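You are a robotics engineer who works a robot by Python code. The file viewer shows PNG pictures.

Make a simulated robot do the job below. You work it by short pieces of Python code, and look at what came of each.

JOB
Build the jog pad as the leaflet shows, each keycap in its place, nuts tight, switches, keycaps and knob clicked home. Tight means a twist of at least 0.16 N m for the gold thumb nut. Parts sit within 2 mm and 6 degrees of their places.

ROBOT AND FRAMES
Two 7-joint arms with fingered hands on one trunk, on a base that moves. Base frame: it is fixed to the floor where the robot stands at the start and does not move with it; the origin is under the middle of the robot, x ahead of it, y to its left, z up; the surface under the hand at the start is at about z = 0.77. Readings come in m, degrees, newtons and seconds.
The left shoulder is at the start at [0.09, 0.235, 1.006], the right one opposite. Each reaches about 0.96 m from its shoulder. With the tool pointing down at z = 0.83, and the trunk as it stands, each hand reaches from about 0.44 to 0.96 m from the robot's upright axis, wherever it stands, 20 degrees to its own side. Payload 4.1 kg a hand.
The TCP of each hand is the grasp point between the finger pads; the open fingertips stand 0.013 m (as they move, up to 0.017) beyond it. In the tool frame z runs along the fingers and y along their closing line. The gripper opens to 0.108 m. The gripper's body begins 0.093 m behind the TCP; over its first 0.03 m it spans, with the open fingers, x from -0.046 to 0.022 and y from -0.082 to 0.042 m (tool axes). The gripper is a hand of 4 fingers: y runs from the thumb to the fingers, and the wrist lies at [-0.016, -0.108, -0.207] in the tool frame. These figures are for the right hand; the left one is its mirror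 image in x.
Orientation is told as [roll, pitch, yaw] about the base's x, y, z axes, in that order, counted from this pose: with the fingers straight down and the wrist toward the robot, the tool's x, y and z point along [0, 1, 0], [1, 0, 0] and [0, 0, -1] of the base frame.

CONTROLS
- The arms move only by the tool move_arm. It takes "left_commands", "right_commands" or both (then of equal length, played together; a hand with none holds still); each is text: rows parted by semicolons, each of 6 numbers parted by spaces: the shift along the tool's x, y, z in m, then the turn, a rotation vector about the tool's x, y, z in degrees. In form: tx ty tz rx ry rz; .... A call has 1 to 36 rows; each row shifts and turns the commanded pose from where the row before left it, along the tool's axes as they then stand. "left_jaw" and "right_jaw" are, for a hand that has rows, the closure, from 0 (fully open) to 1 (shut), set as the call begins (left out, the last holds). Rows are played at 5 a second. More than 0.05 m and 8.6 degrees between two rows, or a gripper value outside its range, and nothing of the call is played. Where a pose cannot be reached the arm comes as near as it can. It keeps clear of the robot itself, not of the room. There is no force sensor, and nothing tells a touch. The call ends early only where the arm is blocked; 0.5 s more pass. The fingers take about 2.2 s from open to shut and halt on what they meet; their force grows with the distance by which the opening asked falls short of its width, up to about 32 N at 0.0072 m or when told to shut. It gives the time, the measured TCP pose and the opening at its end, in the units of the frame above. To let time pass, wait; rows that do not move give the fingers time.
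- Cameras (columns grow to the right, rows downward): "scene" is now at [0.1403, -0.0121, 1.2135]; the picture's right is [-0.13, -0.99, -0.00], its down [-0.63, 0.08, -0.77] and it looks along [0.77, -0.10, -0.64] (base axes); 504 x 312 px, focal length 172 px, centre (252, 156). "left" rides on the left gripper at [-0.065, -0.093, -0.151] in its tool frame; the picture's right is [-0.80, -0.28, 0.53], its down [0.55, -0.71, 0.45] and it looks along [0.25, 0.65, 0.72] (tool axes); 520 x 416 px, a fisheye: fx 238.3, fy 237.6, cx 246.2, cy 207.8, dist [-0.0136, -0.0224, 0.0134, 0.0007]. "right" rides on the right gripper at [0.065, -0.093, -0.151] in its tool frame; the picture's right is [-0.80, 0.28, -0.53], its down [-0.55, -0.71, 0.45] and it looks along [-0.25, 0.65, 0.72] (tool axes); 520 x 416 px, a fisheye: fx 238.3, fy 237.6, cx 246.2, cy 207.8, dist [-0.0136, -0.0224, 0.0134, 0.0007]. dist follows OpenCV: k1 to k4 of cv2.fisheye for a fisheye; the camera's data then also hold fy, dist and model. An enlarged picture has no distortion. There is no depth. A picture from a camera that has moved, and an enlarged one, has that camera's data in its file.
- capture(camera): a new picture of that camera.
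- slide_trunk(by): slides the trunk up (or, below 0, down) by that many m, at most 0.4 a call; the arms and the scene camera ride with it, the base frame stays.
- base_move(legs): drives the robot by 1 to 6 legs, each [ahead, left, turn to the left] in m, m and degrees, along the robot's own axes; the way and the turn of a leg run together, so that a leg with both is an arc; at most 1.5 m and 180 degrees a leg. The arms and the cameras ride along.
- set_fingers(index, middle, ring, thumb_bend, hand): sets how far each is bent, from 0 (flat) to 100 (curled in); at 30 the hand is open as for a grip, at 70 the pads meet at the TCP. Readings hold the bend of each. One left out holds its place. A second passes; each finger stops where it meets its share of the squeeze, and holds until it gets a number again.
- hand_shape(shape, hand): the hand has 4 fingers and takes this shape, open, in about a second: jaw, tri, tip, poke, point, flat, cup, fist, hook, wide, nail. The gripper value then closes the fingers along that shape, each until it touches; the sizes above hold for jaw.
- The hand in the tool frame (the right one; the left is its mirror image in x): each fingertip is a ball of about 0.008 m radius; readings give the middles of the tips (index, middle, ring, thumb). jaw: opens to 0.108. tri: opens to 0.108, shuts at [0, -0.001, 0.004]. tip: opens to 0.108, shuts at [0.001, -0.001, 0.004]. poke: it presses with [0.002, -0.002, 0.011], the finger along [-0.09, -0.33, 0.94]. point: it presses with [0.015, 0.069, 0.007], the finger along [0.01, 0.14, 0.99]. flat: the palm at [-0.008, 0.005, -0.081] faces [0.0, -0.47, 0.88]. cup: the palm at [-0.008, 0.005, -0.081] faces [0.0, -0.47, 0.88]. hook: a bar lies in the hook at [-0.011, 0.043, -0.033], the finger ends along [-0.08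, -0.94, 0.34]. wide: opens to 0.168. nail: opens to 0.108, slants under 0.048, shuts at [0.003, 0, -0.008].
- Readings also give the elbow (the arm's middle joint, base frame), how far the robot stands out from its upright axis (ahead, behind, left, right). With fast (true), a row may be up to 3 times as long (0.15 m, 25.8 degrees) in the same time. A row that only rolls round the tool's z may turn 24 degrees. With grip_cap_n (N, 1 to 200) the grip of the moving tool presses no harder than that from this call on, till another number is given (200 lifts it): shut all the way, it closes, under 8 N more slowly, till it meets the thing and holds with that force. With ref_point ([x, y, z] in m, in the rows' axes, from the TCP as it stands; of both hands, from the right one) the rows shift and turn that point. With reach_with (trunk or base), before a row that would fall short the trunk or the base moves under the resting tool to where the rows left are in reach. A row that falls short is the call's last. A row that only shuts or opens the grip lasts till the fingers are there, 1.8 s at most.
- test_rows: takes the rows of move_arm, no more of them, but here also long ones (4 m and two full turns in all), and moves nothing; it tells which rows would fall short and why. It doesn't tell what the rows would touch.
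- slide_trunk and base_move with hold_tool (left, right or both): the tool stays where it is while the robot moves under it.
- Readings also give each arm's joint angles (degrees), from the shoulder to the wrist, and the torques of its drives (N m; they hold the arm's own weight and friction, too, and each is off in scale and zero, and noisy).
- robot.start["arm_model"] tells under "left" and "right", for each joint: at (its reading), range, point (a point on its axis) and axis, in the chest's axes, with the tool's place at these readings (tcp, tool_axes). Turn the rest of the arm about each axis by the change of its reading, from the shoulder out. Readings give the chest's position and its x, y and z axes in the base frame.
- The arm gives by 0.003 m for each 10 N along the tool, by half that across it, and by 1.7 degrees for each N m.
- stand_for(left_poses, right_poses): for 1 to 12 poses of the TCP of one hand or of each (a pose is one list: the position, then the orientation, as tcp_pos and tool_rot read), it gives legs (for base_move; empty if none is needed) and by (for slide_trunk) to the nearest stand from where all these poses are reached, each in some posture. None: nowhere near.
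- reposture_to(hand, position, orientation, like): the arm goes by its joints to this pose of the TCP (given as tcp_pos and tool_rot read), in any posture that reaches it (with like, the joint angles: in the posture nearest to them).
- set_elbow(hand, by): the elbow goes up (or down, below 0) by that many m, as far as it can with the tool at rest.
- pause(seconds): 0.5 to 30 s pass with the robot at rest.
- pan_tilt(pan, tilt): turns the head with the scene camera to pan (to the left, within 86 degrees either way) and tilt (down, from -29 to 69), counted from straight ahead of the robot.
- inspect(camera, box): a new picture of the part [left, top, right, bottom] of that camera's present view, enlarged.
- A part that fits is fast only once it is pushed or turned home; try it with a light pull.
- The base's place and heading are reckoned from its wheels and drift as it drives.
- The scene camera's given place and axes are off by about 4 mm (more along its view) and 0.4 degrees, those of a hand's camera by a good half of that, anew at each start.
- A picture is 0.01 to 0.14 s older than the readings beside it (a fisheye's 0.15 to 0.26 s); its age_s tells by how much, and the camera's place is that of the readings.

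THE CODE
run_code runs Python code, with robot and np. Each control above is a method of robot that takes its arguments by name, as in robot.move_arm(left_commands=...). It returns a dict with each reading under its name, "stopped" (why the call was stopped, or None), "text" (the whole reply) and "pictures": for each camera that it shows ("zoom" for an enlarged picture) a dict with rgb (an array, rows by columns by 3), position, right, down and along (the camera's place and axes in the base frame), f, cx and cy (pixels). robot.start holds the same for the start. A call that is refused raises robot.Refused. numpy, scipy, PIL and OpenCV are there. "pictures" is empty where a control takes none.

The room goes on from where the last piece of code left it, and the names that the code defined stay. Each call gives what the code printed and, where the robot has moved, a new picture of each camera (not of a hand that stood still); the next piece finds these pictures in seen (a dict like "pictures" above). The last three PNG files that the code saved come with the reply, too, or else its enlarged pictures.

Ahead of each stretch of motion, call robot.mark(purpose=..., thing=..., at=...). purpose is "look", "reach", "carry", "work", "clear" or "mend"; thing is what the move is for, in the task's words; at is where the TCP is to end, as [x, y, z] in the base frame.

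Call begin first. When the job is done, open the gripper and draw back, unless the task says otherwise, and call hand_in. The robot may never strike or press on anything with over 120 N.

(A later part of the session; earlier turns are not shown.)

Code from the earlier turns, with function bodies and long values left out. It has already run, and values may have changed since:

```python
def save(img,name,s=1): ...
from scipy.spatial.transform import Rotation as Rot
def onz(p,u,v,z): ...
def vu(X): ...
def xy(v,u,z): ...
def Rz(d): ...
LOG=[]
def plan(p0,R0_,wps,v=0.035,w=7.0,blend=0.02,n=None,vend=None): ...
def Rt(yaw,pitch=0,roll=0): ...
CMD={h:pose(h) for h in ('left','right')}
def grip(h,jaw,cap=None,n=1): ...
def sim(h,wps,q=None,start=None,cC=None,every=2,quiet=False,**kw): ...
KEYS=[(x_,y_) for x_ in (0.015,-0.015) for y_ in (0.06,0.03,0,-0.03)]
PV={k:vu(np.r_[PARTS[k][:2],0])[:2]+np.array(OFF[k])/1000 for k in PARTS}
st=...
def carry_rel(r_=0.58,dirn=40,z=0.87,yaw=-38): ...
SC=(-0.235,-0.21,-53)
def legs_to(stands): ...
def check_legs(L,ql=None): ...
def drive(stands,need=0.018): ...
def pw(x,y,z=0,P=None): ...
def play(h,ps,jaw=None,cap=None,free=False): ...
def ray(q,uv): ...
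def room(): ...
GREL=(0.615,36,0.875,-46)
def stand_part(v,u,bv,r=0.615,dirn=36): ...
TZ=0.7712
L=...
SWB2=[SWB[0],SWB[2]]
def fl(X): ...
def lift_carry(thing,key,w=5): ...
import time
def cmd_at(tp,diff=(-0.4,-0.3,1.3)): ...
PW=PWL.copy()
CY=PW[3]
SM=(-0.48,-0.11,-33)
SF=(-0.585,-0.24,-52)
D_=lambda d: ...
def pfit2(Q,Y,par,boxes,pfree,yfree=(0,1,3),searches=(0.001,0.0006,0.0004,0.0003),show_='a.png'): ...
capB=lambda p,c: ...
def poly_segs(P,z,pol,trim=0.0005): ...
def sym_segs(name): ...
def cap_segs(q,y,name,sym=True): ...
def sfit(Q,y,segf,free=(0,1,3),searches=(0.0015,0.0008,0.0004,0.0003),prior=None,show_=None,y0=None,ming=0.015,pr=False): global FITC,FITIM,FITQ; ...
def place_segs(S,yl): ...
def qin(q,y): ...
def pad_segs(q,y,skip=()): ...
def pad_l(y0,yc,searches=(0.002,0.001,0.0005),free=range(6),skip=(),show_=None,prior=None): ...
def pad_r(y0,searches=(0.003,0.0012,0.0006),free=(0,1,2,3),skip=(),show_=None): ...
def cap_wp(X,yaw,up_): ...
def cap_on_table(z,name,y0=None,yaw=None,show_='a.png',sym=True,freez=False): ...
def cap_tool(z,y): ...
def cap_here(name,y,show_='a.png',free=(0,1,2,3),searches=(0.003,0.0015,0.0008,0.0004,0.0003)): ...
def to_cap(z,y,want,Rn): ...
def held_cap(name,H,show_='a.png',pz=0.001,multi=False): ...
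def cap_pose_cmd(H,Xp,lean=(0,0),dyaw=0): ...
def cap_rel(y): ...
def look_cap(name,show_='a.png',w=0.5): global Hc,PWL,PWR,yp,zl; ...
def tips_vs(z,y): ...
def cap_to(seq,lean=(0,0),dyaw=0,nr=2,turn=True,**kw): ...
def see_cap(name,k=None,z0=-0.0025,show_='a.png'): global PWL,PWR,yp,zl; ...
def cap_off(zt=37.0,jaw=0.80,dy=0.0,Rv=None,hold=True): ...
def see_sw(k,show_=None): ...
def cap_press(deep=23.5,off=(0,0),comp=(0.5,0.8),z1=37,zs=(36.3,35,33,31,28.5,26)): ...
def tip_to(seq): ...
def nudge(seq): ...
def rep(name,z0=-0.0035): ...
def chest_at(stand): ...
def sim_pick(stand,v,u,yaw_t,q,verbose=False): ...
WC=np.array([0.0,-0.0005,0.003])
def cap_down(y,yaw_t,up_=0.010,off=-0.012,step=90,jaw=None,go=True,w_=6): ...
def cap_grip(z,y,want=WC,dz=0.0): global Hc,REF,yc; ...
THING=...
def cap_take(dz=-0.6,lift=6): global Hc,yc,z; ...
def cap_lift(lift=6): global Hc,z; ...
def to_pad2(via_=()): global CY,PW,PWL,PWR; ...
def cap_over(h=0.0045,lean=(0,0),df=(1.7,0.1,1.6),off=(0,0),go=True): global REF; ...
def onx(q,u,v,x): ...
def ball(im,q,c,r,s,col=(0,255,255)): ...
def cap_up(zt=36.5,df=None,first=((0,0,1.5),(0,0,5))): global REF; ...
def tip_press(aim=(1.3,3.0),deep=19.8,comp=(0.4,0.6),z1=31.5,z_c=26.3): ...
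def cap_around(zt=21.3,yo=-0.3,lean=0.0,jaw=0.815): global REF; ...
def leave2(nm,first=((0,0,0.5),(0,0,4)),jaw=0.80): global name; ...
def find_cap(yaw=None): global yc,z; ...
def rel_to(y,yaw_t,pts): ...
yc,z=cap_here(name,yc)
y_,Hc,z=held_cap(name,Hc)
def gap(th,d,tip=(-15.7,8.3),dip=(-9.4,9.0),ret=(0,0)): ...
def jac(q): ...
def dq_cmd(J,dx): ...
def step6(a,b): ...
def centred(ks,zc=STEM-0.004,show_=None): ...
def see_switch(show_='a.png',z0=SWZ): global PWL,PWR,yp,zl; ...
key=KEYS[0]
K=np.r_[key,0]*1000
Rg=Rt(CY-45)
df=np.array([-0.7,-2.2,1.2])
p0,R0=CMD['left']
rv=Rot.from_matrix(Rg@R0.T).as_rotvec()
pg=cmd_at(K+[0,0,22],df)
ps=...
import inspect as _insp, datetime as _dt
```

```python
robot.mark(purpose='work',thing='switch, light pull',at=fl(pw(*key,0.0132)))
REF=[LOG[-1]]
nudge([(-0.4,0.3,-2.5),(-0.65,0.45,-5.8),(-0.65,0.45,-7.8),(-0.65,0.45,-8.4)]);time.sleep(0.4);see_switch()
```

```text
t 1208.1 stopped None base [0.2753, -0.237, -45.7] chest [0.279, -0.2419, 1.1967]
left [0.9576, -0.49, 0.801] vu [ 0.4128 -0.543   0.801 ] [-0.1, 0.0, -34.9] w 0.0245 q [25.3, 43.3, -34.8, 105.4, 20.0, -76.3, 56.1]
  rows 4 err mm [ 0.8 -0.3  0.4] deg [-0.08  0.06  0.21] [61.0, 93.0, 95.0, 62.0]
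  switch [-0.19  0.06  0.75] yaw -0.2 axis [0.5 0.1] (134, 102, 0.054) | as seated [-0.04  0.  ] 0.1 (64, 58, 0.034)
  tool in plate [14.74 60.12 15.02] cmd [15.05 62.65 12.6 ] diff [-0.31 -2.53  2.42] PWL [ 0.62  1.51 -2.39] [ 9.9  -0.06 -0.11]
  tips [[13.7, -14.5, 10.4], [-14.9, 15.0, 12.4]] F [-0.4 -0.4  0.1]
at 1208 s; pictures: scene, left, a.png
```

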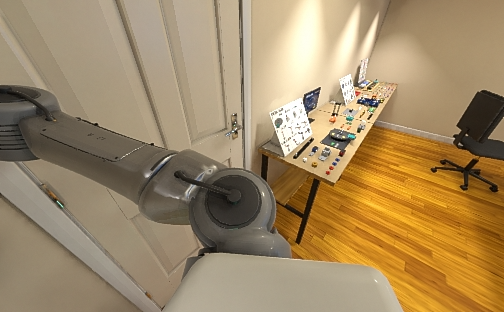

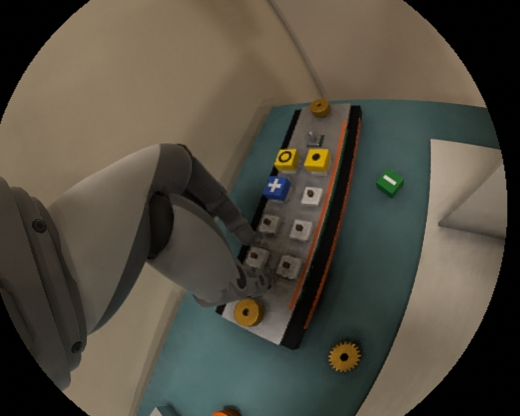

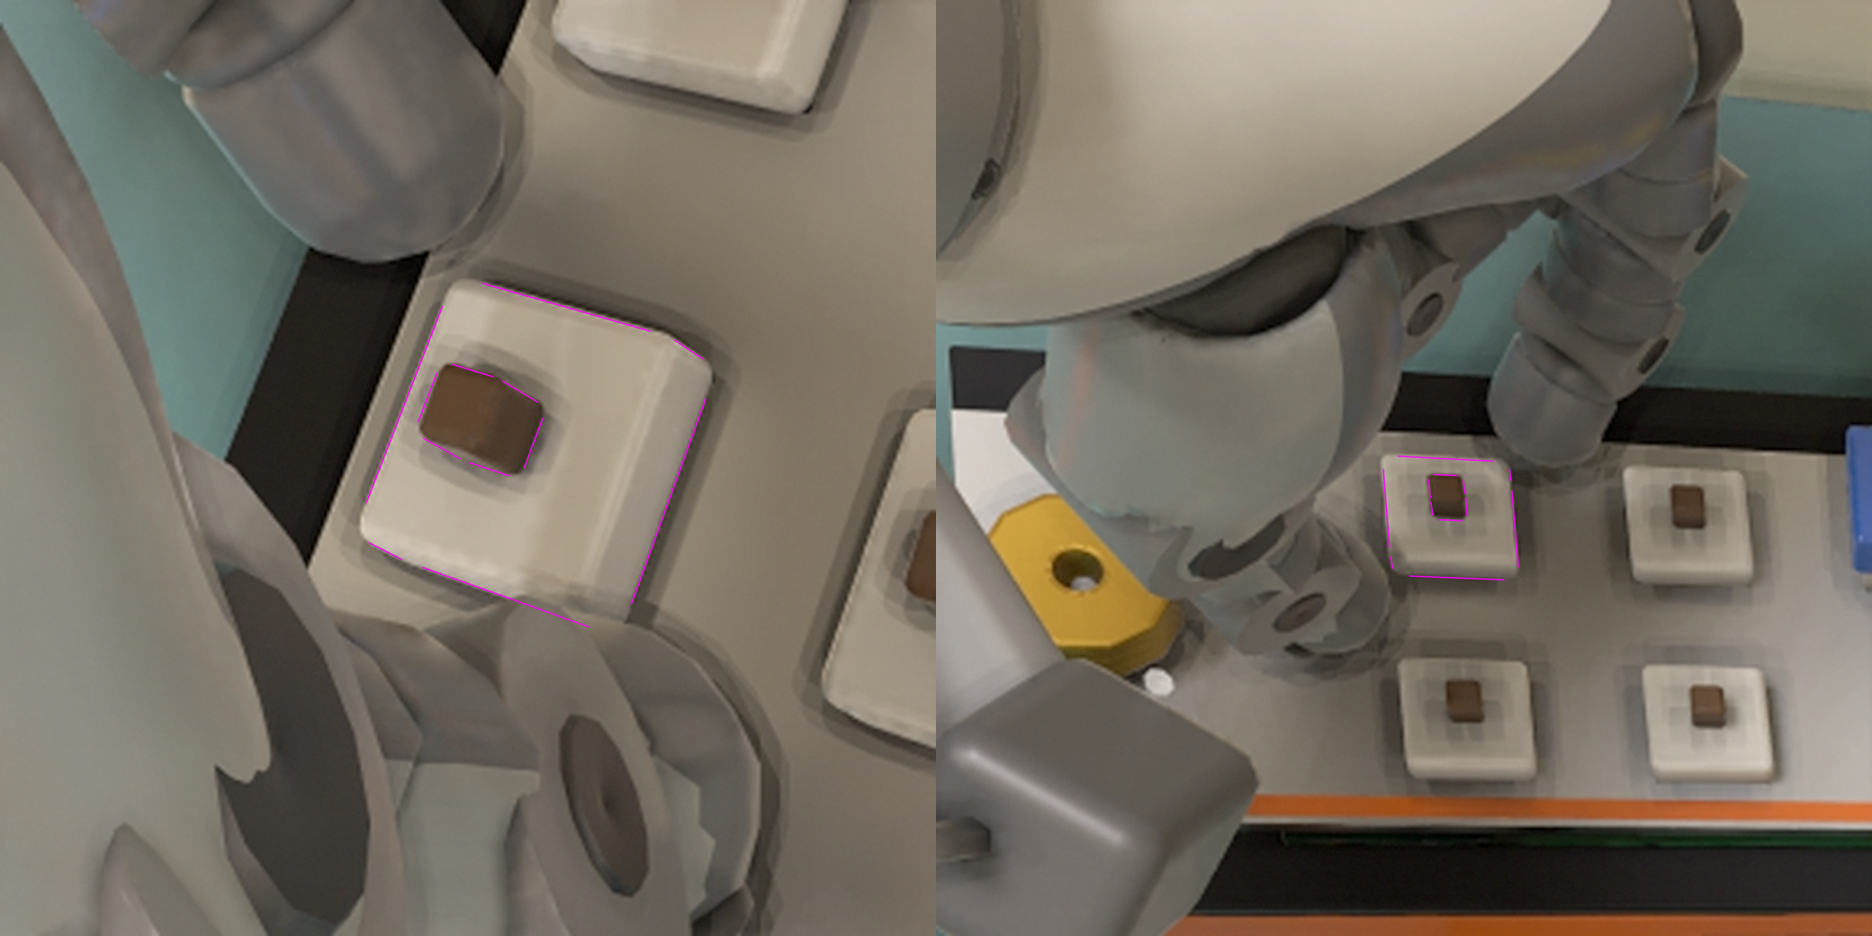

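```python
nudge([(0.4,-0.2,-1.0),(0.5,-0.25,-1.5)]);REF=[LOG[-1]]
grip('left',0.90,2,n=3);time.sleep(0.3);see_switch()
```

```text
t 1208.7 stopped None base [0.2753, -0.237, -45.7] chest [0.2787, -0.2416, 1.1967]
left [0.9585, -0.4912, 0.7999] vu [ 0.4135 -0.5443  0.7999] [-0.1, 0.0, -34.9] w 0.0246 q [25.4, 43.2, -34.8, 105.1, 20.1, -76.1, 56.0]
  rows 2 err mm [ 1.1 -1.3  0.8] deg [-0.08  0.06  0.21] [61.0, 93.0, 95.0, 61.0]
t 1209.9 stopped None base [0.2753, -0.237, -45.7] chest [0.2787, -0.2418, 1.1967]
left [0.9582, -0.4916, 0.8006] vu [ 0.4132 -0.5447  0.8006] [-0.1, -0.1, -34.9] w 0.0154 q [25.4, 43.2, -34.8, 105.1, 20.0, -76.0, 56.1]
   [62.0, 95.0, 97.0, 64.0] [[-0.0004, 0.0173, 0.0055], [0.0094, -0.0033, -0.054], [0.027, -0.0072, -0.0629], [0.0001, -0.0171, 0.0028]]
  switch [-0.04 -0.03  0.69] yaw -0.0 axis [-0.4  0.5] (119, 95, 0.068) | as seated [-0.03 -0.05] -0.1 (53, 45, 0.021)
  tool in plate [15.37 59.13 13.45] cmd [15.55 62.4  11.1 ] diff [-0.18 -3.27  2.35] PWL [0.91 1.3  0.09] [ 9.77  0.01 -0.25]
  tips [[12.4, -13.3, 7.9], [-11.7, 11.2, 10.7]] F [ 0.7 -0.6  1.2]
at 1210 s; pictures: scene, left, a.png
```

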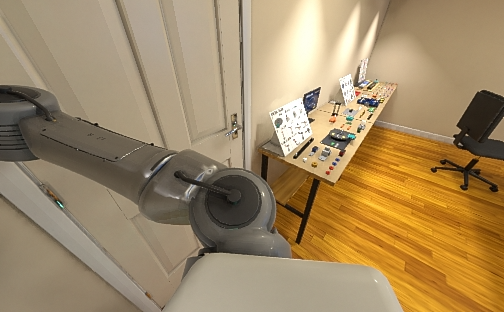

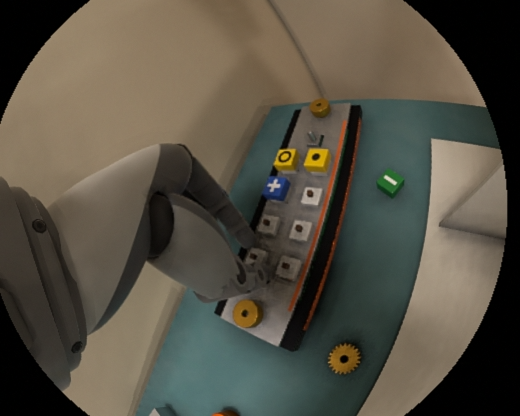

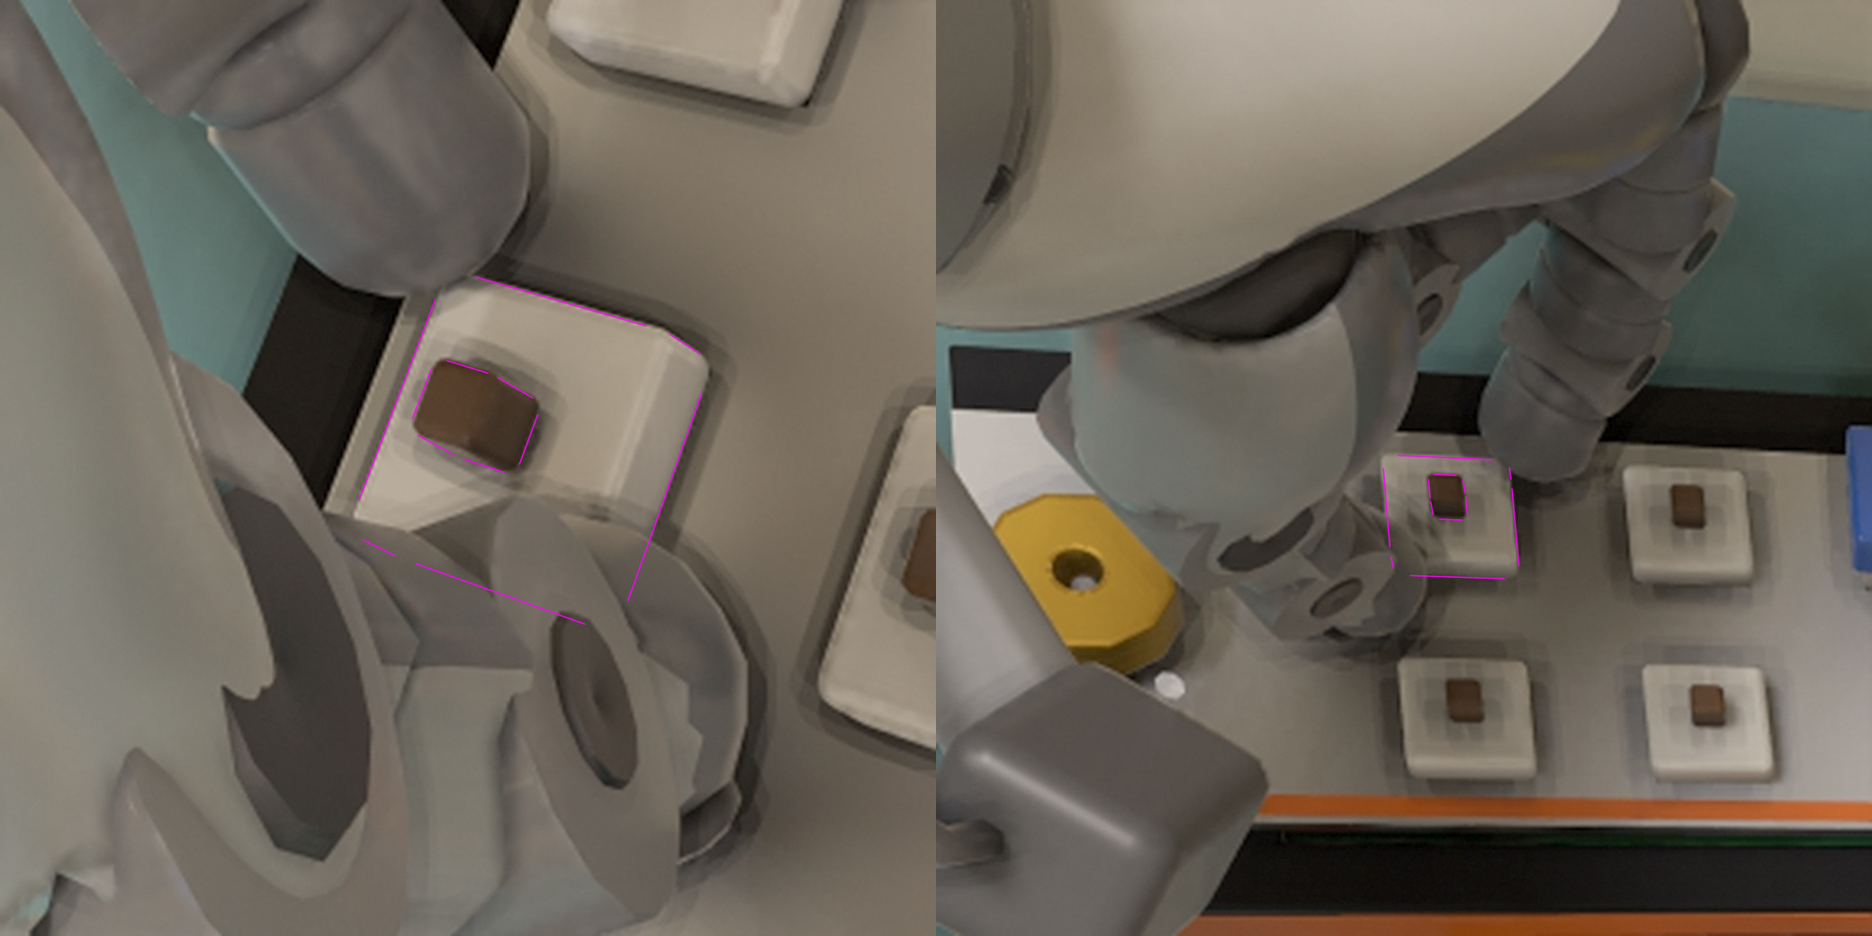

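```python
nudge([(0,0,1.2),(0,0,2.6),(0,0,3.6)]);time.sleep(0.4);see_switch();print(st['left_fingertips'])
```

```text
t 1211.0 stopped None base [0.2753, -0.237, -45.7] chest [0.2789, -0.2419, 1.1967]
left [0.9583, -0.4923, 0.802] vu [ 0.4132 -0.5454  0.802 ] [-0.1, 0.0, -34.9] w 0.0158 q [25.5, 43.3, -34.7, 105.5, 20.3, -76.6, 56.0]
  rows 3 err mm [ 0.9 -2.4 -0.7] deg [-0.08  0.06  0.21] [66.0, 96.0, 98.0, 64.0]
  switch [-0.1  -0.03  0.67] yaw -0.3 axis [0.5 0.4] (104, 79, 0.037) | as seated [ 0.   -0.03] -0.1 (48, 44, 0.025)
  tool in plate [15.18 59.46 16.4 ] cmd [15.55 62.4  14.7 ] diff [-0.37 -2.94  1.7 ] PWL [ 0.66  0.91 -1.37] [ 9.83 -0.09 -0.19]
  tips [[8.1, -10.0, 12.2], [-8.8, 8.3, 14.7]] F [ 0.6 -0.3 -1. ]
[[-0.0011, 0.0123, 0.0041], [0.0088, -0.0041, -0.0553], [0.0268, -0.007, -0.0635], [0.0, -0.0126, 0.0018]]
at 1211 s; pictures: scene, left, a.png
```

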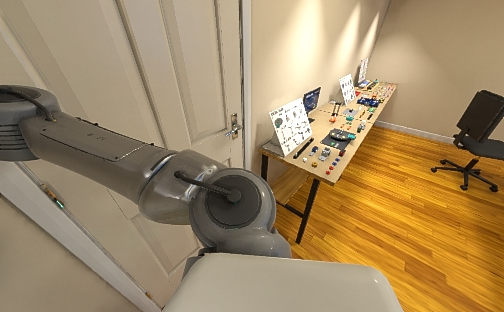

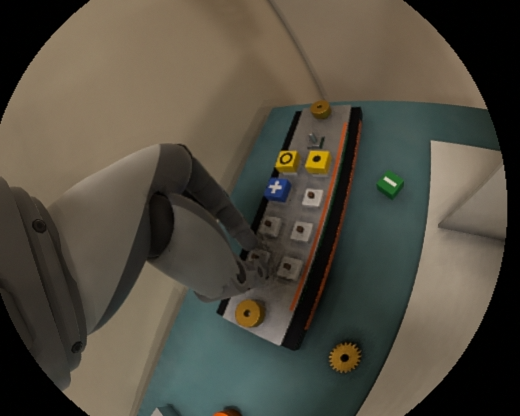

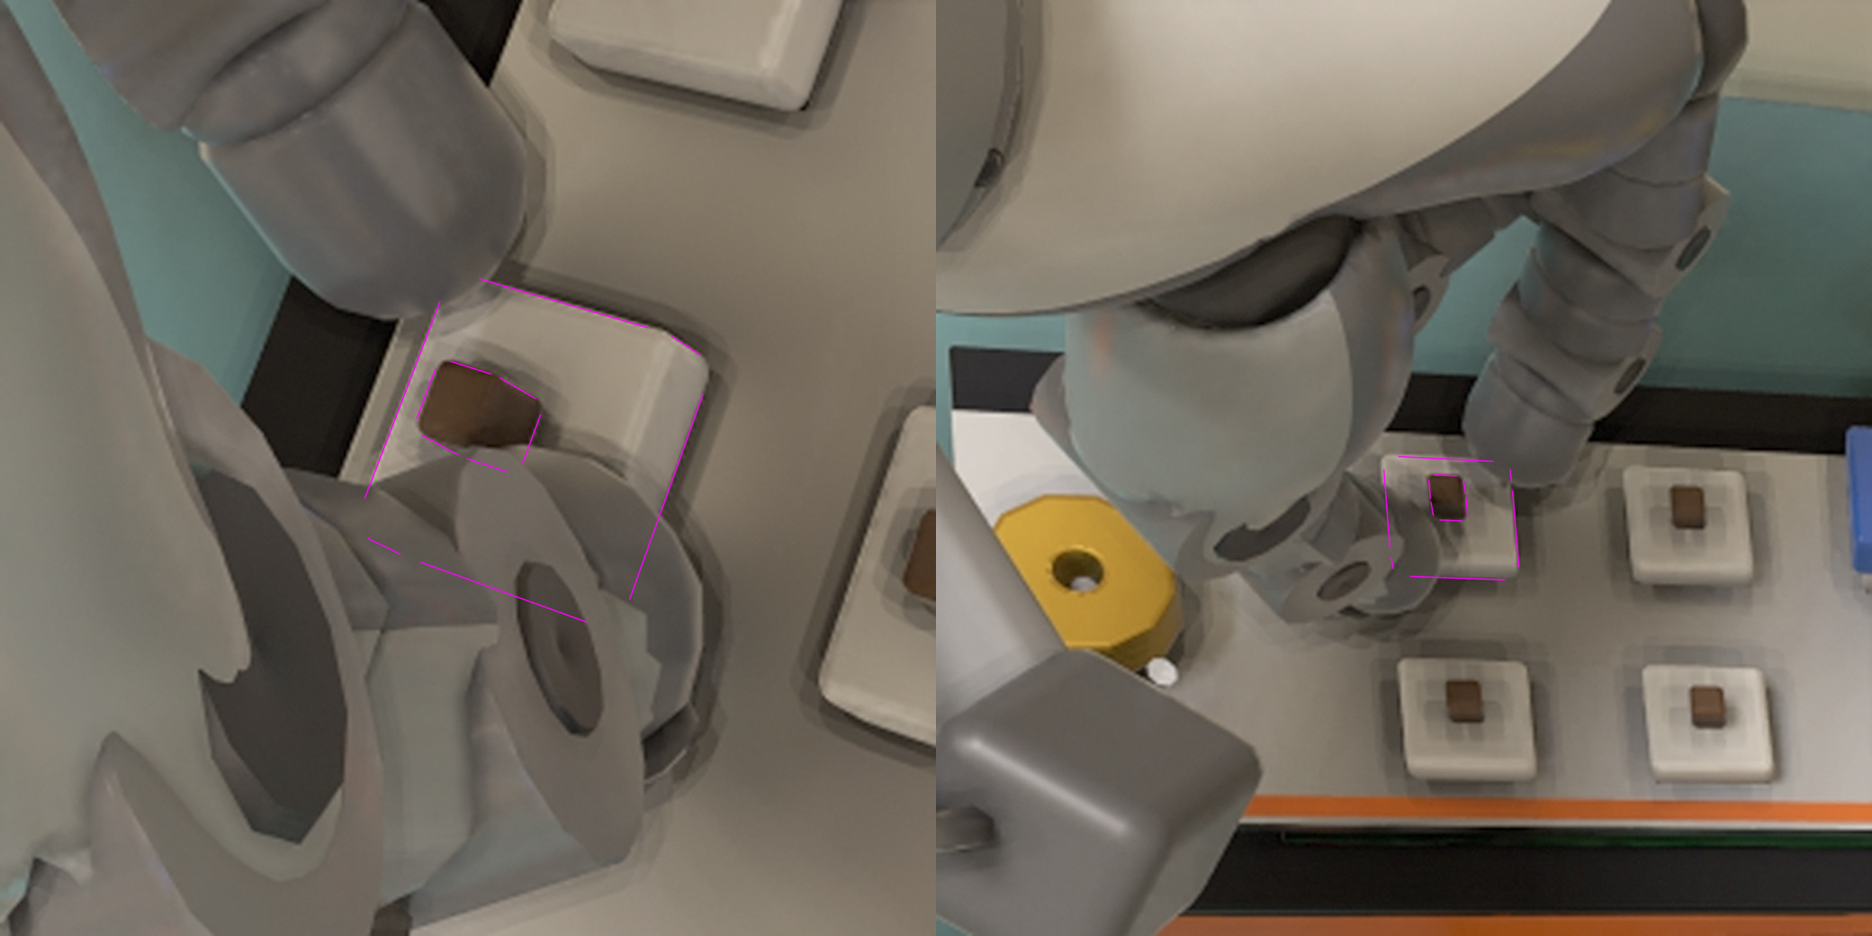

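```python
key=KEYS[1];print(GREL,SC,SM,SF)
p,R=CMD['left'];p1=p+[0,0,0.004];w=[(np.r_[p1[:2],0.842],R),carry_rel(*GREL)]
q,e=sim('left',w,start=(p1,R),v=0.04,w=6,blend=0.02)
for bv in (-0.285,-0.305):
    S=stand_part(*PV['greenp'],bv);print(S,check_legs(legs_to([S]),q));sim_pick(S,*PV['greenp'],-103,q)
```

```text
(0.615, 36, 0.875, -46) (-0.235, -0.21, -53) (-0.48, -0.11, -33) (-0.585, -0.24, -52)
0 [ 0.413 -0.543  0.821] [ 27  44 -34 108  22 -79  56] ((0.02, 'leaf'), (0.058, 'leaf'), (0.027, 'back')) 
2 [ 0.405 -0.523  0.846] [ 25  49 -32 114  28 -78  50] ((0.012, 'leaf'), (0.071, 'leaf'), (0.035, 'back')) 
4 [ 0.395 -0.492  0.853] [ 21  55 -30 119  35 -72  42] ((0.012, 'leaf'), (0.081, 'leaf'), (0.029, 'leaf')) 
6 [ 0.384 -0.462  0.859] [ 17  62 -27 123  44 -65  32] ((0.018, 'leaf'), (0.092, 'leaf'), (0.028, 'leaf')) 
8 [ 0.373 -0.431  0.865] [ 13  69 -25 126  55 -58  20] ((0.029, 'leaf'), (0.089, 'back'), (0.03, 'leaf')) 
10 [ 0.362 -0.4    0.872] [ 10  76 -23 128  67 -52   6] ((0.044, 'leaf'), (0.081, 'back'), (0.036, 'leaf')) 
12 [ 0.356 -0.385  0.875] [  8  79 -21 129  74 -49  -2] ((0.054, 'leaf'), (0.077, 'back'), (0.041, 'leaf')) 
rows 13 worst (0.011, 'leaf', 0, 1) end [  8  79 -21 129  74 -49  -2] 
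base clearance {'left': (0.036, 'chart', 0, 0.4), 'right': (0.064, 'leaf', 0, 0.2)}
(-0.285, -0.15261957582882163, 16.657892798419567) 0.036
  n 16 worst (0.13, 'table', 1, 15) margin 16 maxstep 9 end [ 29  63 -35 100 104 -87 -88] 
  n 18 worst (0.141, 'table', 1, 0) margin 15 maxstep 8 end [  9  80 -23 129  74 -48  -2] 
base clearance {'left': (0.04, 'chart', 0, 0.4), 'right': (0.064, 'leaf', 0, 0.2)}
(-0.305, -0.13669194452763006, 14.275767888210169) 0.04
  n 16 worst (0.13, 'table', 1, 15) margin 16 maxstep 9 end [ 28  63 -35 100 104 -86 -86] 
  n 18 worst (0.141, 'table', 1, 0) margin 15 maxstep 7 end [  9  80 -23 129  74 -48  -2] 
at 1211 s; pictures: none, as the robot has not moved
```

```python
p,R=CMD['left'];p1=p+[0,0,0.004];Mm=Rz(CY)
for da,dy,zz in ((0,0,0.842),(-15,0,0.842),(-30,0,0.842),(0,0.02,0.835),(-15,0.02,0.835),(15,0.0,0.842),(-20,0.03,0.832)):
    w=[(np.r_[p1[:2],zz]+Mm@[-dy*0.5,dy,0],Rz(da)@R),carry_rel(*GREL)];print(da,dy,zz,end=' ')
    q,e=sim('left',w,start=(p1,R),v=0.04,w=6,blend=0.02,quiet=True)
print(room())
```

```text
0 0 0.842 rows 13 worst (0.011, 'leaf', 0, 1) end [  8  79 -21 129  74 -49  -2] 
-15 0 0.842 rows 12 worst (0.027, 'back', 2, 0) end [  9  80 -23 129  74 -48  -2] 
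-30 0 0.842 rows 12 worst (0.027, 'back', 2, 0) end [  9  81 -24 129  74 -47  -1] 
0 0.02 0.835 rows 13 worst (0.005, 'leaf', 0, 1) end [  8  80 -22 129  74 -49  -2] 
-15 0.02 0.835 rows 12 worst (0.02, 'leaf', 0, 4) end [  9  80 -23 129  74 -48  -1] 
15 0.0 0.842 rows 17 worst (-0.003, 'leaf', 0, 3) end [  7  78 -20 129  74 -51  -2] 
-20 0.03 0.832 rows 12 worst (0.022, 'leaf', 0, 5) end [  9  81 -24 129  74 -47  -1] 
(0.025, 'back')
at 1211 s; pictures: none, as the robot has not moved
```

```python
name='greenp';key=KEYS[1]
p,R=CMD['left'];robot.mark(purpose='reach',thing=THING[name],at=fl(xy(*PV[name],0.784)))
pre=[(p+np.array([0,0,d])/1000,R) for d in (1.5,6)];p1=pre[-1][0];w=[(np.r_[p1[:2],0.842],Rz(-20)@R),carry_rel(*GREL)]
sim('left',w,start=(p1,R),v=0.04,w=6,blend=0.02,quiet=True)
play('left',pre+plan(p1,R,w,v=0.04,w=6,blend=0.02),jaw=0.80,cap=5,free=True);print(room())
S=stand_part(*PV[name],-0.305);drive([S]);find_cap()
```

```text
rows 12 worst (0.027, 'back', 2, 0) end [  9  80 -23 129  74 -48  -2] 
t 1214.2 stopped None base [0.2753, -0.237, -45.7] chest [0.2783, -0.2408, 1.1974]
left [0.8812, -0.3432, 0.8751] vu [ 0.3558 -0.3877  0.8751] [-0.2, 0.0, -91.7] w 0.0229 q [9.0, 80.4, -23.8, 128.3, 74.3, -47.1, -1.7]
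  rows 14 err mm [-0.3 -2.6  0.1] deg [ 0.01  0.2  -0.  ] [62.0, 93.0, 95.0, 62.0]
(0.043, 'leaf')
base clearance {'left': (0.038, 'chart', 0, 0.4), 'right': (0.064, 'leaf', 0, 0.2)}
t 1217.4 stopped None base [0.1905, -0.1819, 20.7] chest [0.1937, -0.1762, 1.1971]
left [0.5265, 0.3389, 0.8749] vu [0.0911 0.3341 0.8749] [-0.2, -0.1, -24.9] w 0.0229 q [9.1, 80.3, -23.8, 128.2, 74.5, -47.2, -1.7]
sfit [ 0.5129  0.3482  0.7712 -3.3301  0.      0.    ] (96, 94, 0.022)
[0.0788 0.3451 0.7712] -10.67208745355883 (96, 94, 0.022)
at 1217 s; pictures: scene, right, left, a.png
```

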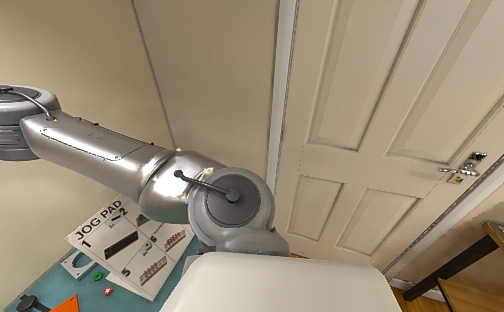

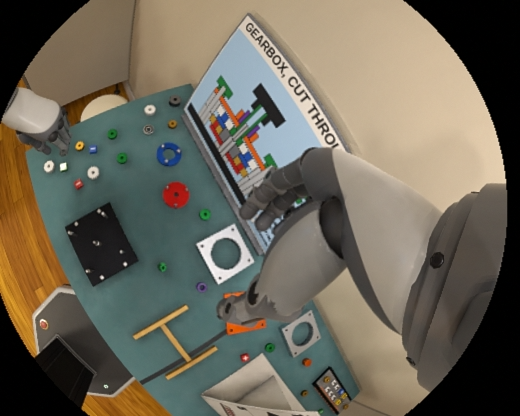

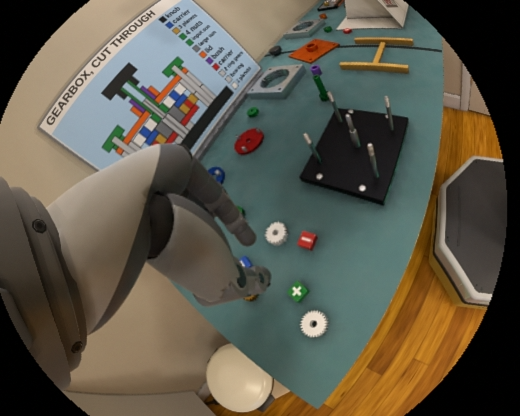

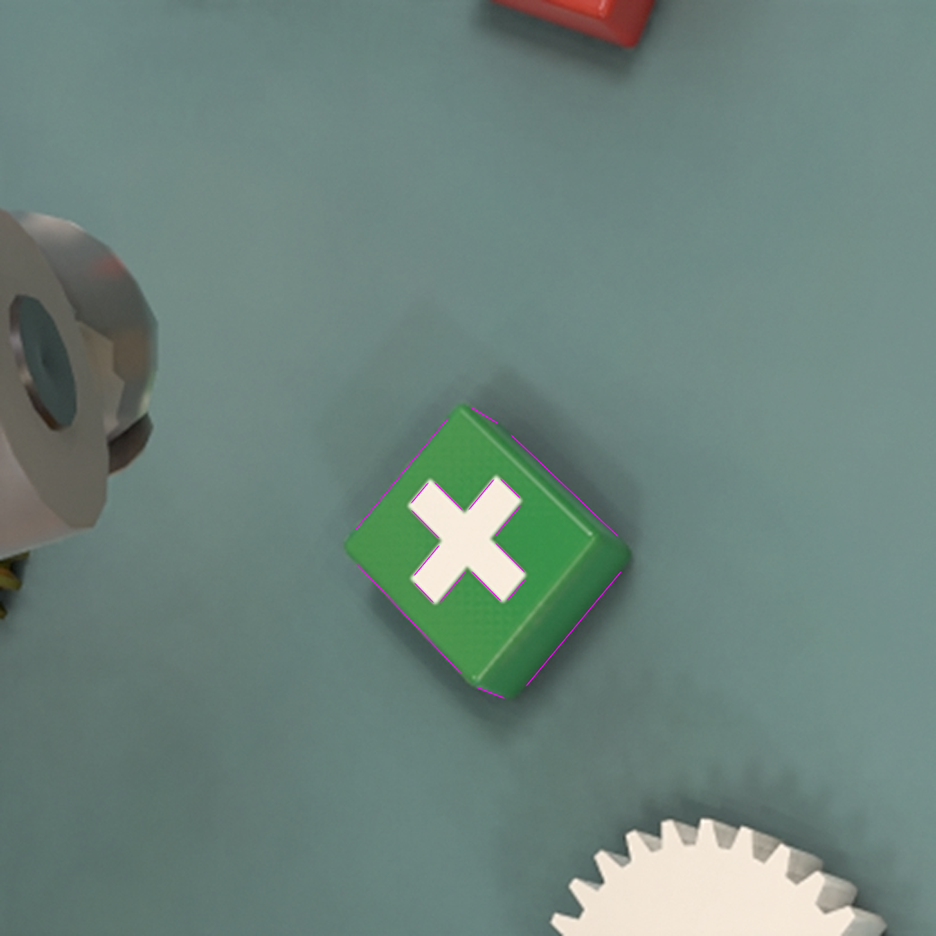

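```python
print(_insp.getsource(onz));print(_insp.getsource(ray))
L=seen['left']
for nm,px,h in (('gear',(314,323),0.008),('redm',(308,240),0.009),('gear2',(276,233),0.008),('greenp',(298,291),0.009),('bluem',(246,263),0.009),('gear edge',(307,311),0.008)):
    X=onz(L,px,TZ+h) if False else None
    try: X=onz(L,*px,TZ+h)
    except Exception as e: X=onz(L,px,TZ+h)
    print(nm,np.round(vu(X),4),np.round((vu(X)-vu(yc[:3]))[:2]*1000,1))
cap_down(yc,-101,off=0,go=False)
```

```text
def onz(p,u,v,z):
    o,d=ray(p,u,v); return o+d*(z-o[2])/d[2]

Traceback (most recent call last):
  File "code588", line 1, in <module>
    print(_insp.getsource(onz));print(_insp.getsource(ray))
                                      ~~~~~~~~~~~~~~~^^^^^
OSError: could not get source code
at 1217 s; pictures: none, as the robot has not moved
```

```python
L=seen['left']
for nm,px,h in (('gear',(314,323),0.008),('redm',(308,240),0.009),('gear2',(276,233),0.008),('greenp',(298,291),0.009),('bluem',(246,263),0.009),('gear edge',(307,311),0.008)):
    X=onz(L,*px,TZ+h)
    print(nm,np.round(vu(X),4),np.round((vu(X)-vu(yc[:3]))[:2]*1000,1))
cap_down(yc,-101,off=0,go=False)
```

```text
gear [0.0416 0.3626 0.7792] [-37.2  17.5]
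redm [0.0993 0.2863 0.7802] [ 20.5 -58.8]
gear2 [0.1439 0.2955 0.7792] [ 65.1 -49.6]
greenp [0.0772 0.3423 0.7802] [-1.6 -2.7]
bluem [0.1583 0.3478 0.7802] [79.5  2.7]
gear edge [0.0558 0.3557 0.7792] [-23.   10.7]
rows 15 worst (0.14, 'table', 1, 14) end [ 27  66 -34 102 106 -84 -85]
at 1217 s; pictures: none, as the robot has not moved
```

```python
cap_down(yc,-101,off=0,jaw=0.76);time.sleep(0.6);yc,z=cap_here(name,yc)
```

```text
rows 15 worst (0.14, 'table', 1, 14) end [ 27  66 -34 102 106 -84 -85] 
t 1221.4 stopped None base [0.1906, -0.1819, 20.7] chest [0.1951, -0.1769, 1.1988]
left [0.5124, 0.3473, 0.7932] vu [0.0782 0.3443 0.7932] [-0.2, 0.1, -93.2] w 0.0264 q [26.4, 65.8, -33.3, 101.7, 105.6, -84.2, -85.3]
  rows 15 err mm [-0.4 -0.4 -0.9] deg [0.11 0.19 0.13] [60.0, 93.0, 95.0, 61.0]
sfit [ 0.5171  0.3482  0.7712 -3.5486  0.      0.    ] (75, 74, 0.018)
  top in tool: by size [ 5.  -0.5 13.3] by table [ 5.  -0.5 13.3] yaw -0.4 (75, 74, 0.019) cmd z-TZ 22.9
at 1221 s; pictures: scene, left, a.png
```

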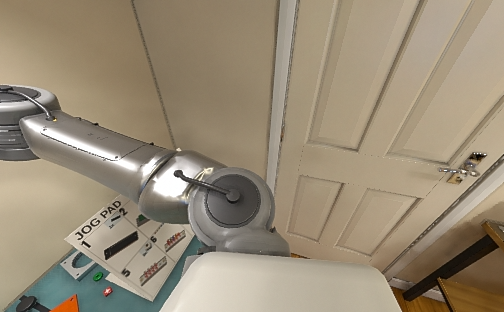

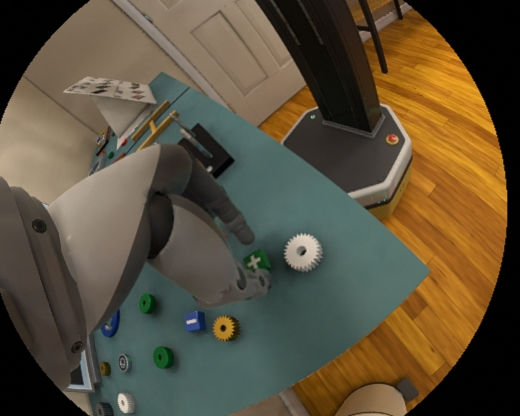

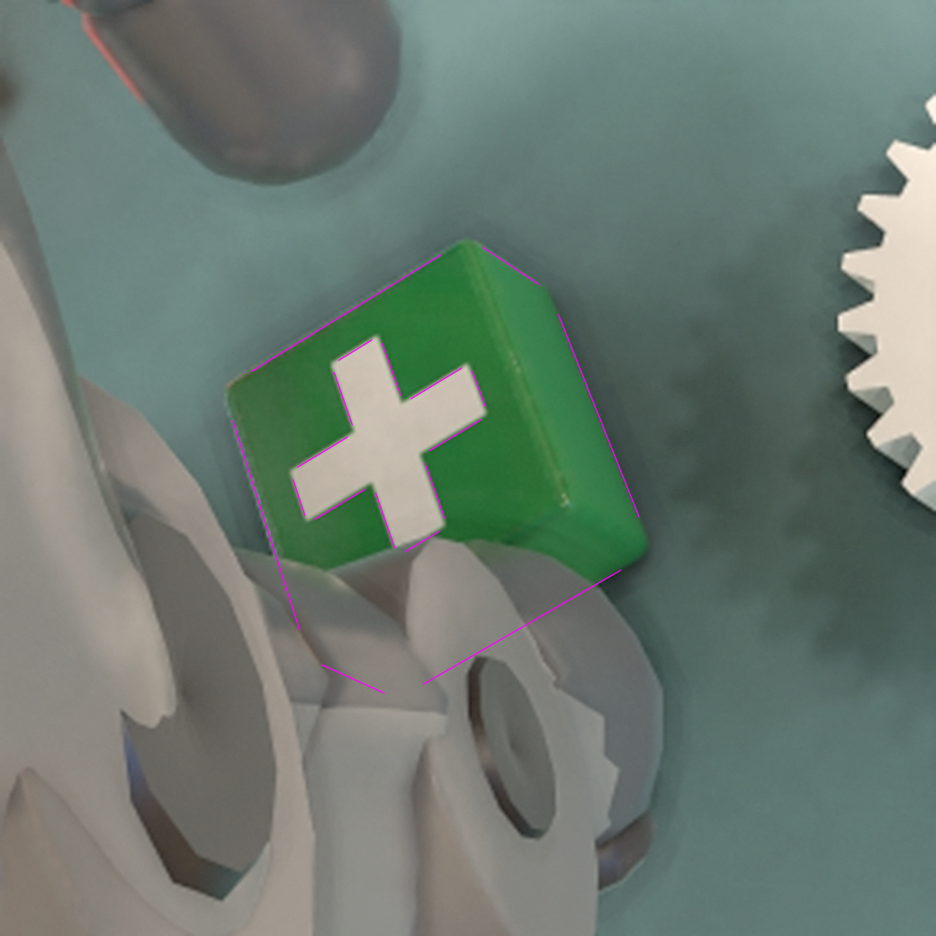

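```python
z=cap_grip(z,yc,dz=-0.0003)
```

```text
step [  5.   -0.2 -10.7] turn -0.4
t 1222.4 stopped None base [0.1906, -0.1819, 20.7] chest [0.195, -0.1769, 1.1988]
left [0.5176, 0.3474, 0.7839] vu [0.0834 0.3437 0.7839] [-0.3, -0.2, -93.8] w 0.0264 q [26.8, 64.4, -34.0, 100.0, 104.8, -84.5, -86.3]
  rows 4 err mm [-0.2 -0.   0.5] deg [-0.18  0.31 -0.12] [60.0, 93.0, 95.0, 61.0]
sfit [ 0.5175  0.3483  0.7712 -3.3611  0.      0.    ] (84, 82, 0.055)
  top in tool: by size [ 1.1 -0.5  3.9] by table [ 0.6 -1.3  2.6] yaw 0.0 (84, 74, 0.022) cmd z-TZ 12.2
  tips [[-1.2, -21.0, 9.2], [0.3, 20.4, 10.0]] F [ 0.6  0.1 -0. ]
at 1222 s; pictures: scene, left, a.png
```

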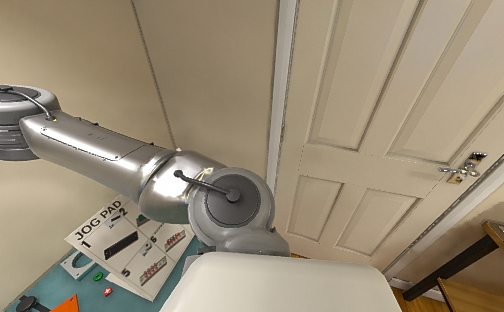

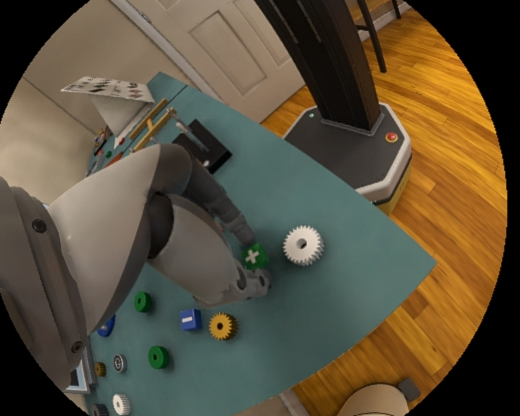

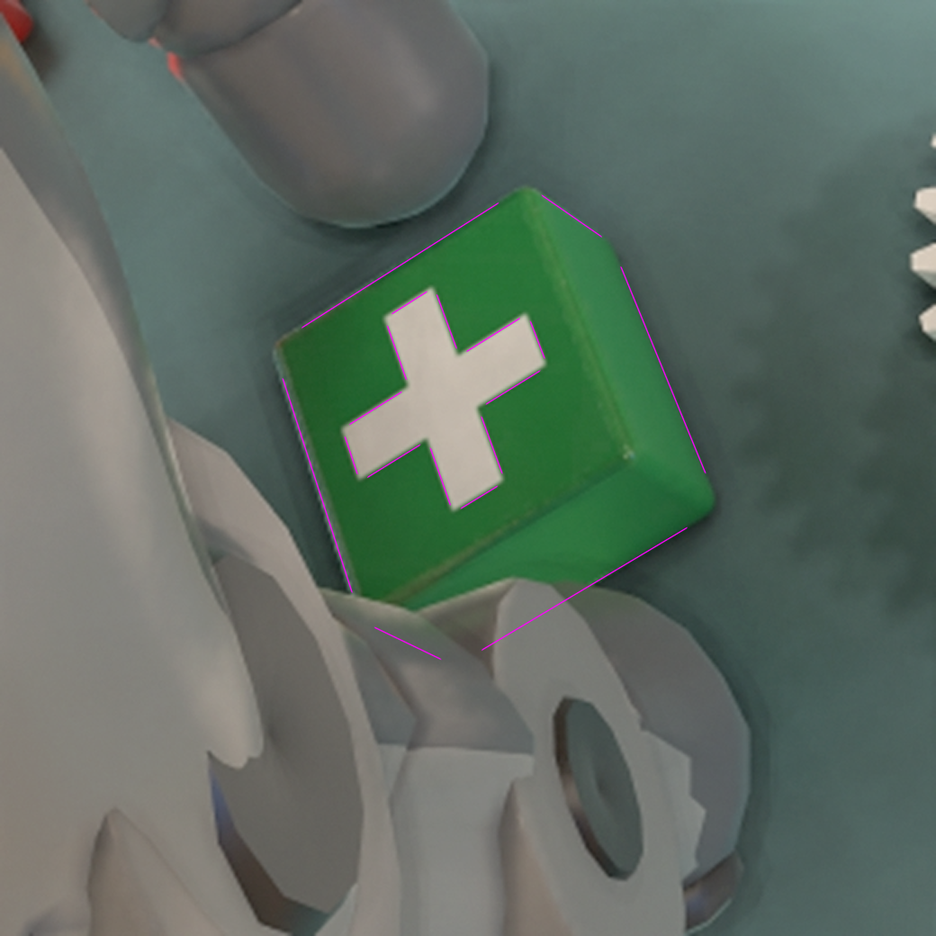

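```python
print(WC);cap_take(dz=-0.7)
```

```text
[ 0.     -0.0005  0.003 ]
t 1224.3 stopped None base [0.1906, -0.1819, 20.7] chest [0.195, -0.177, 1.1988]
left [0.5179, 0.3472, 0.7836] vu [0.0837 0.3435 0.7836] [-0.3, -0.1, -93.8] w 0.0154 q [26.8, 64.4, -34.1, 100.0, 104.7, -84.5, -86.3]
  rows 5 err mm [ 0.1 -0.2  0.9] deg [-0.08  0.31 -0.11] [64.0, 99.0, 100.0, 65.0]
[-0.0008, 0.0148, 0.0036] [-0.0002, -0.0159, 0.0032] F [0.6 0.3 0.1]
sfit [ 0.5177  0.3479  0.7712 -4.5031  0.      0.    ] (61, 56, 0.03)
  top in tool: by size [ 0.6 -1.   2.5] by table [ 0.5 -1.1  2.3] yaw -0.8 (63, 55, 0.031) cmd z-TZ 11.5
  tips [[-1.2, -15.8, 8.6], [-1.0, 14.9, 9.1]]
at 1224 s; pictures: scene, left, a.png
```

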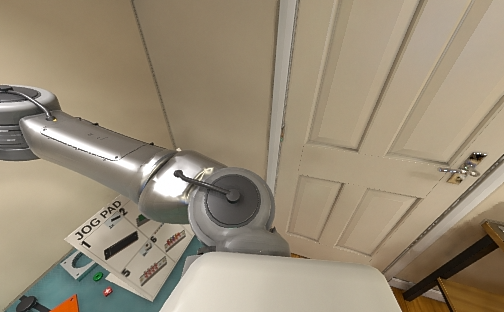

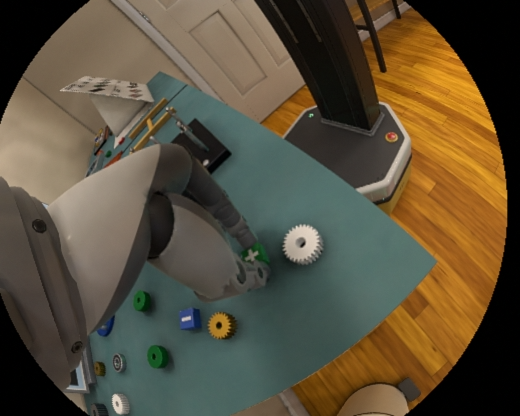

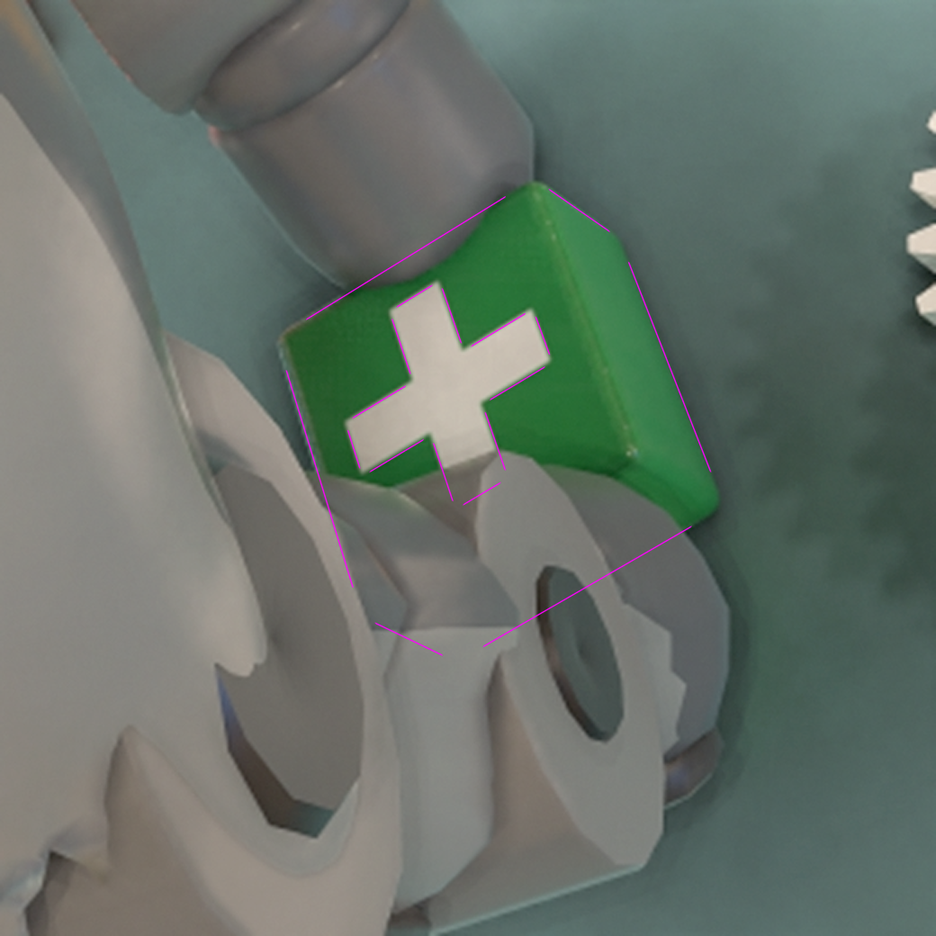

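```python
cap_lift()
```

```text
t 1225.4 stopped None base [0.1906, -0.1819, 20.7] chest [0.1951, -0.1769, 1.1988]
left [0.5167, 0.3468, 0.7894] vu [0.0824 0.3432 0.7894] [-0.3, -0.1, -93.7] w 0.0155 q [27.0, 64.8, -33.8, 100.5, 105.1, -84.7, -85.9]
  rows 3 err mm [-1.1 -0.6  0.7] deg [-0.08  0.31 -0.01] [64.0, 100.0, 100.0, 65.0]
  top in tool [2.2 1.5 6.4] yaw -1.4 axis in tool [2.2 0. ] (68, 60, 0.048) tips [[-0.8, 14.8, 3.6], [-0.2, -15.9, 3.2]]
  tips [[-2.8, -13.4, 12.6], [-3.0, 17.3, 13.0]] above table 2.4
at 1225 s; pictures: scene, left, a.png
```

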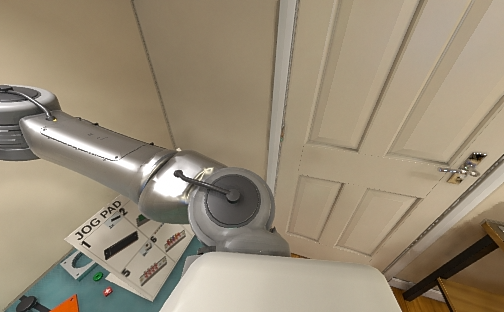

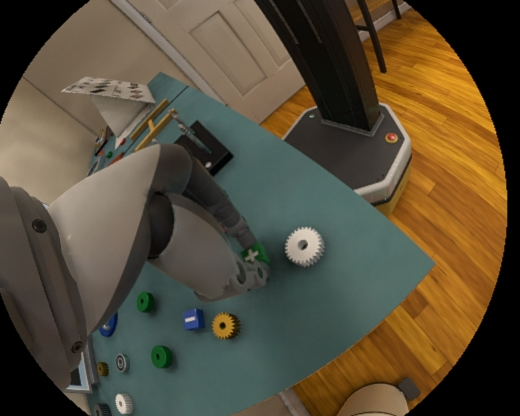

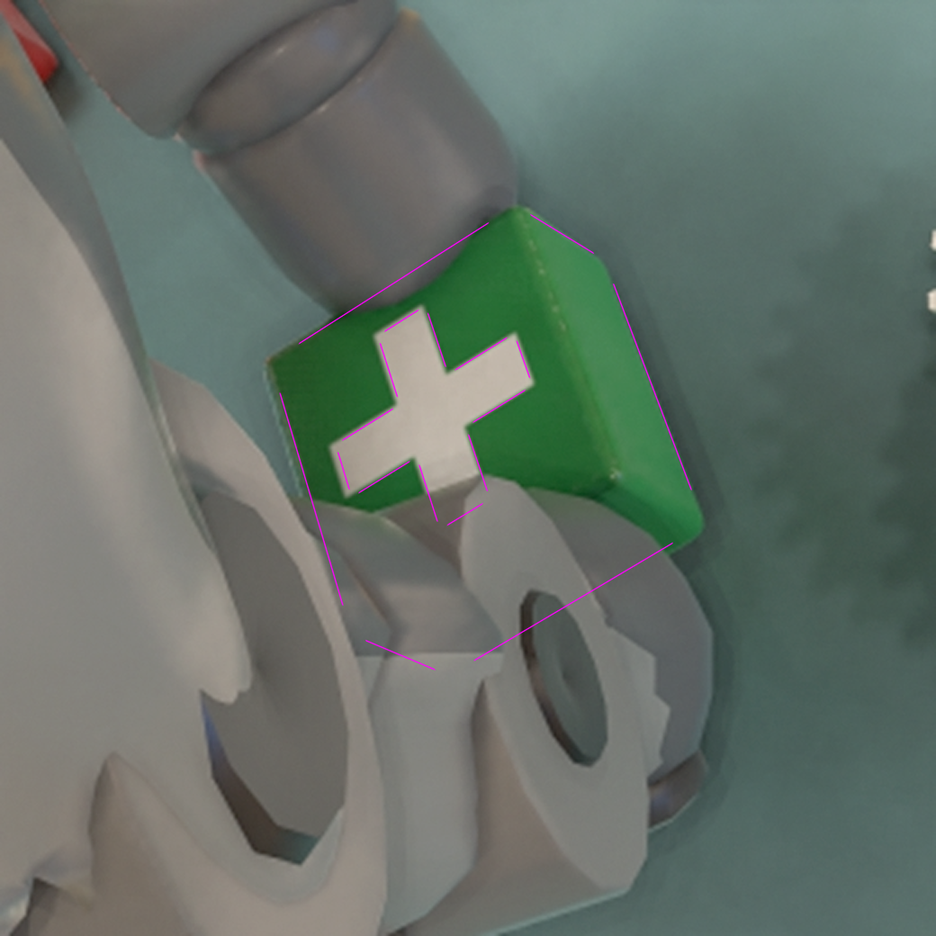

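```python
Hc=(np.array([0.55,-1.05,2.4])/1000,Hc[1])
lift_carry(THING[name],key);to_pad2();y_,Hc2,z=held_cap(name,Hc,pz=0.0002)
```

```text
rows 17 worst (0.146, 'table', 1, 0) end [  9  80 -24 129  74 -48  -1] 
t 1229.2 stopped None base [0.1906, -0.1819, 20.7] chest [0.1953, -0.1765, 1.1976]
left [0.5293, 0.331, 0.8763] vu [0.0929 0.326  0.8763] [-0.3, 0.0, -25.2] w 0.0155 q [9.4, 79.7, -23.9, 128.8, 73.8, -48.0, -1.3]
  rows 17 err mm [ 1.1 -1.1  1.3] deg [-0.27  0.13  0.1 ] [64.0, 100.0, 100.0, 65.0]
base clearance {'left': (0.038, 'leaf', 0, 1.0), 'right': (0.064, 'leaf', 0, 0.8)}
t 1232.6 stopped None base [0.2716, -0.2419, -44.7] chest [0.2777, -0.2408, 1.1981]
left [0.8782, -0.3358, 0.8758] vu [ 0.3537 -0.38    0.8758] [-0.4, 0.0, -91.1] w 0.0155 q [9.3, 79.8, -23.8, 128.8, 73.9, -47.9, -1.4]
moved [ 3.4  3.8 -0.4  0.4] (1450, 976, 0.098)
anchor [ 0.4783 -0.0036  0.    ] 7.73
  top in tool [ 1.1 -0.8  2.7] yaw -0.6 axis in tool [0.3 1.7] (66, 64, 0.025) tips [[-0.8, 14.8, 3.6], [-0.2, -15.9, 3.2]]
at 1233 s; pictures: scene, right, left, b.png, a.png
```

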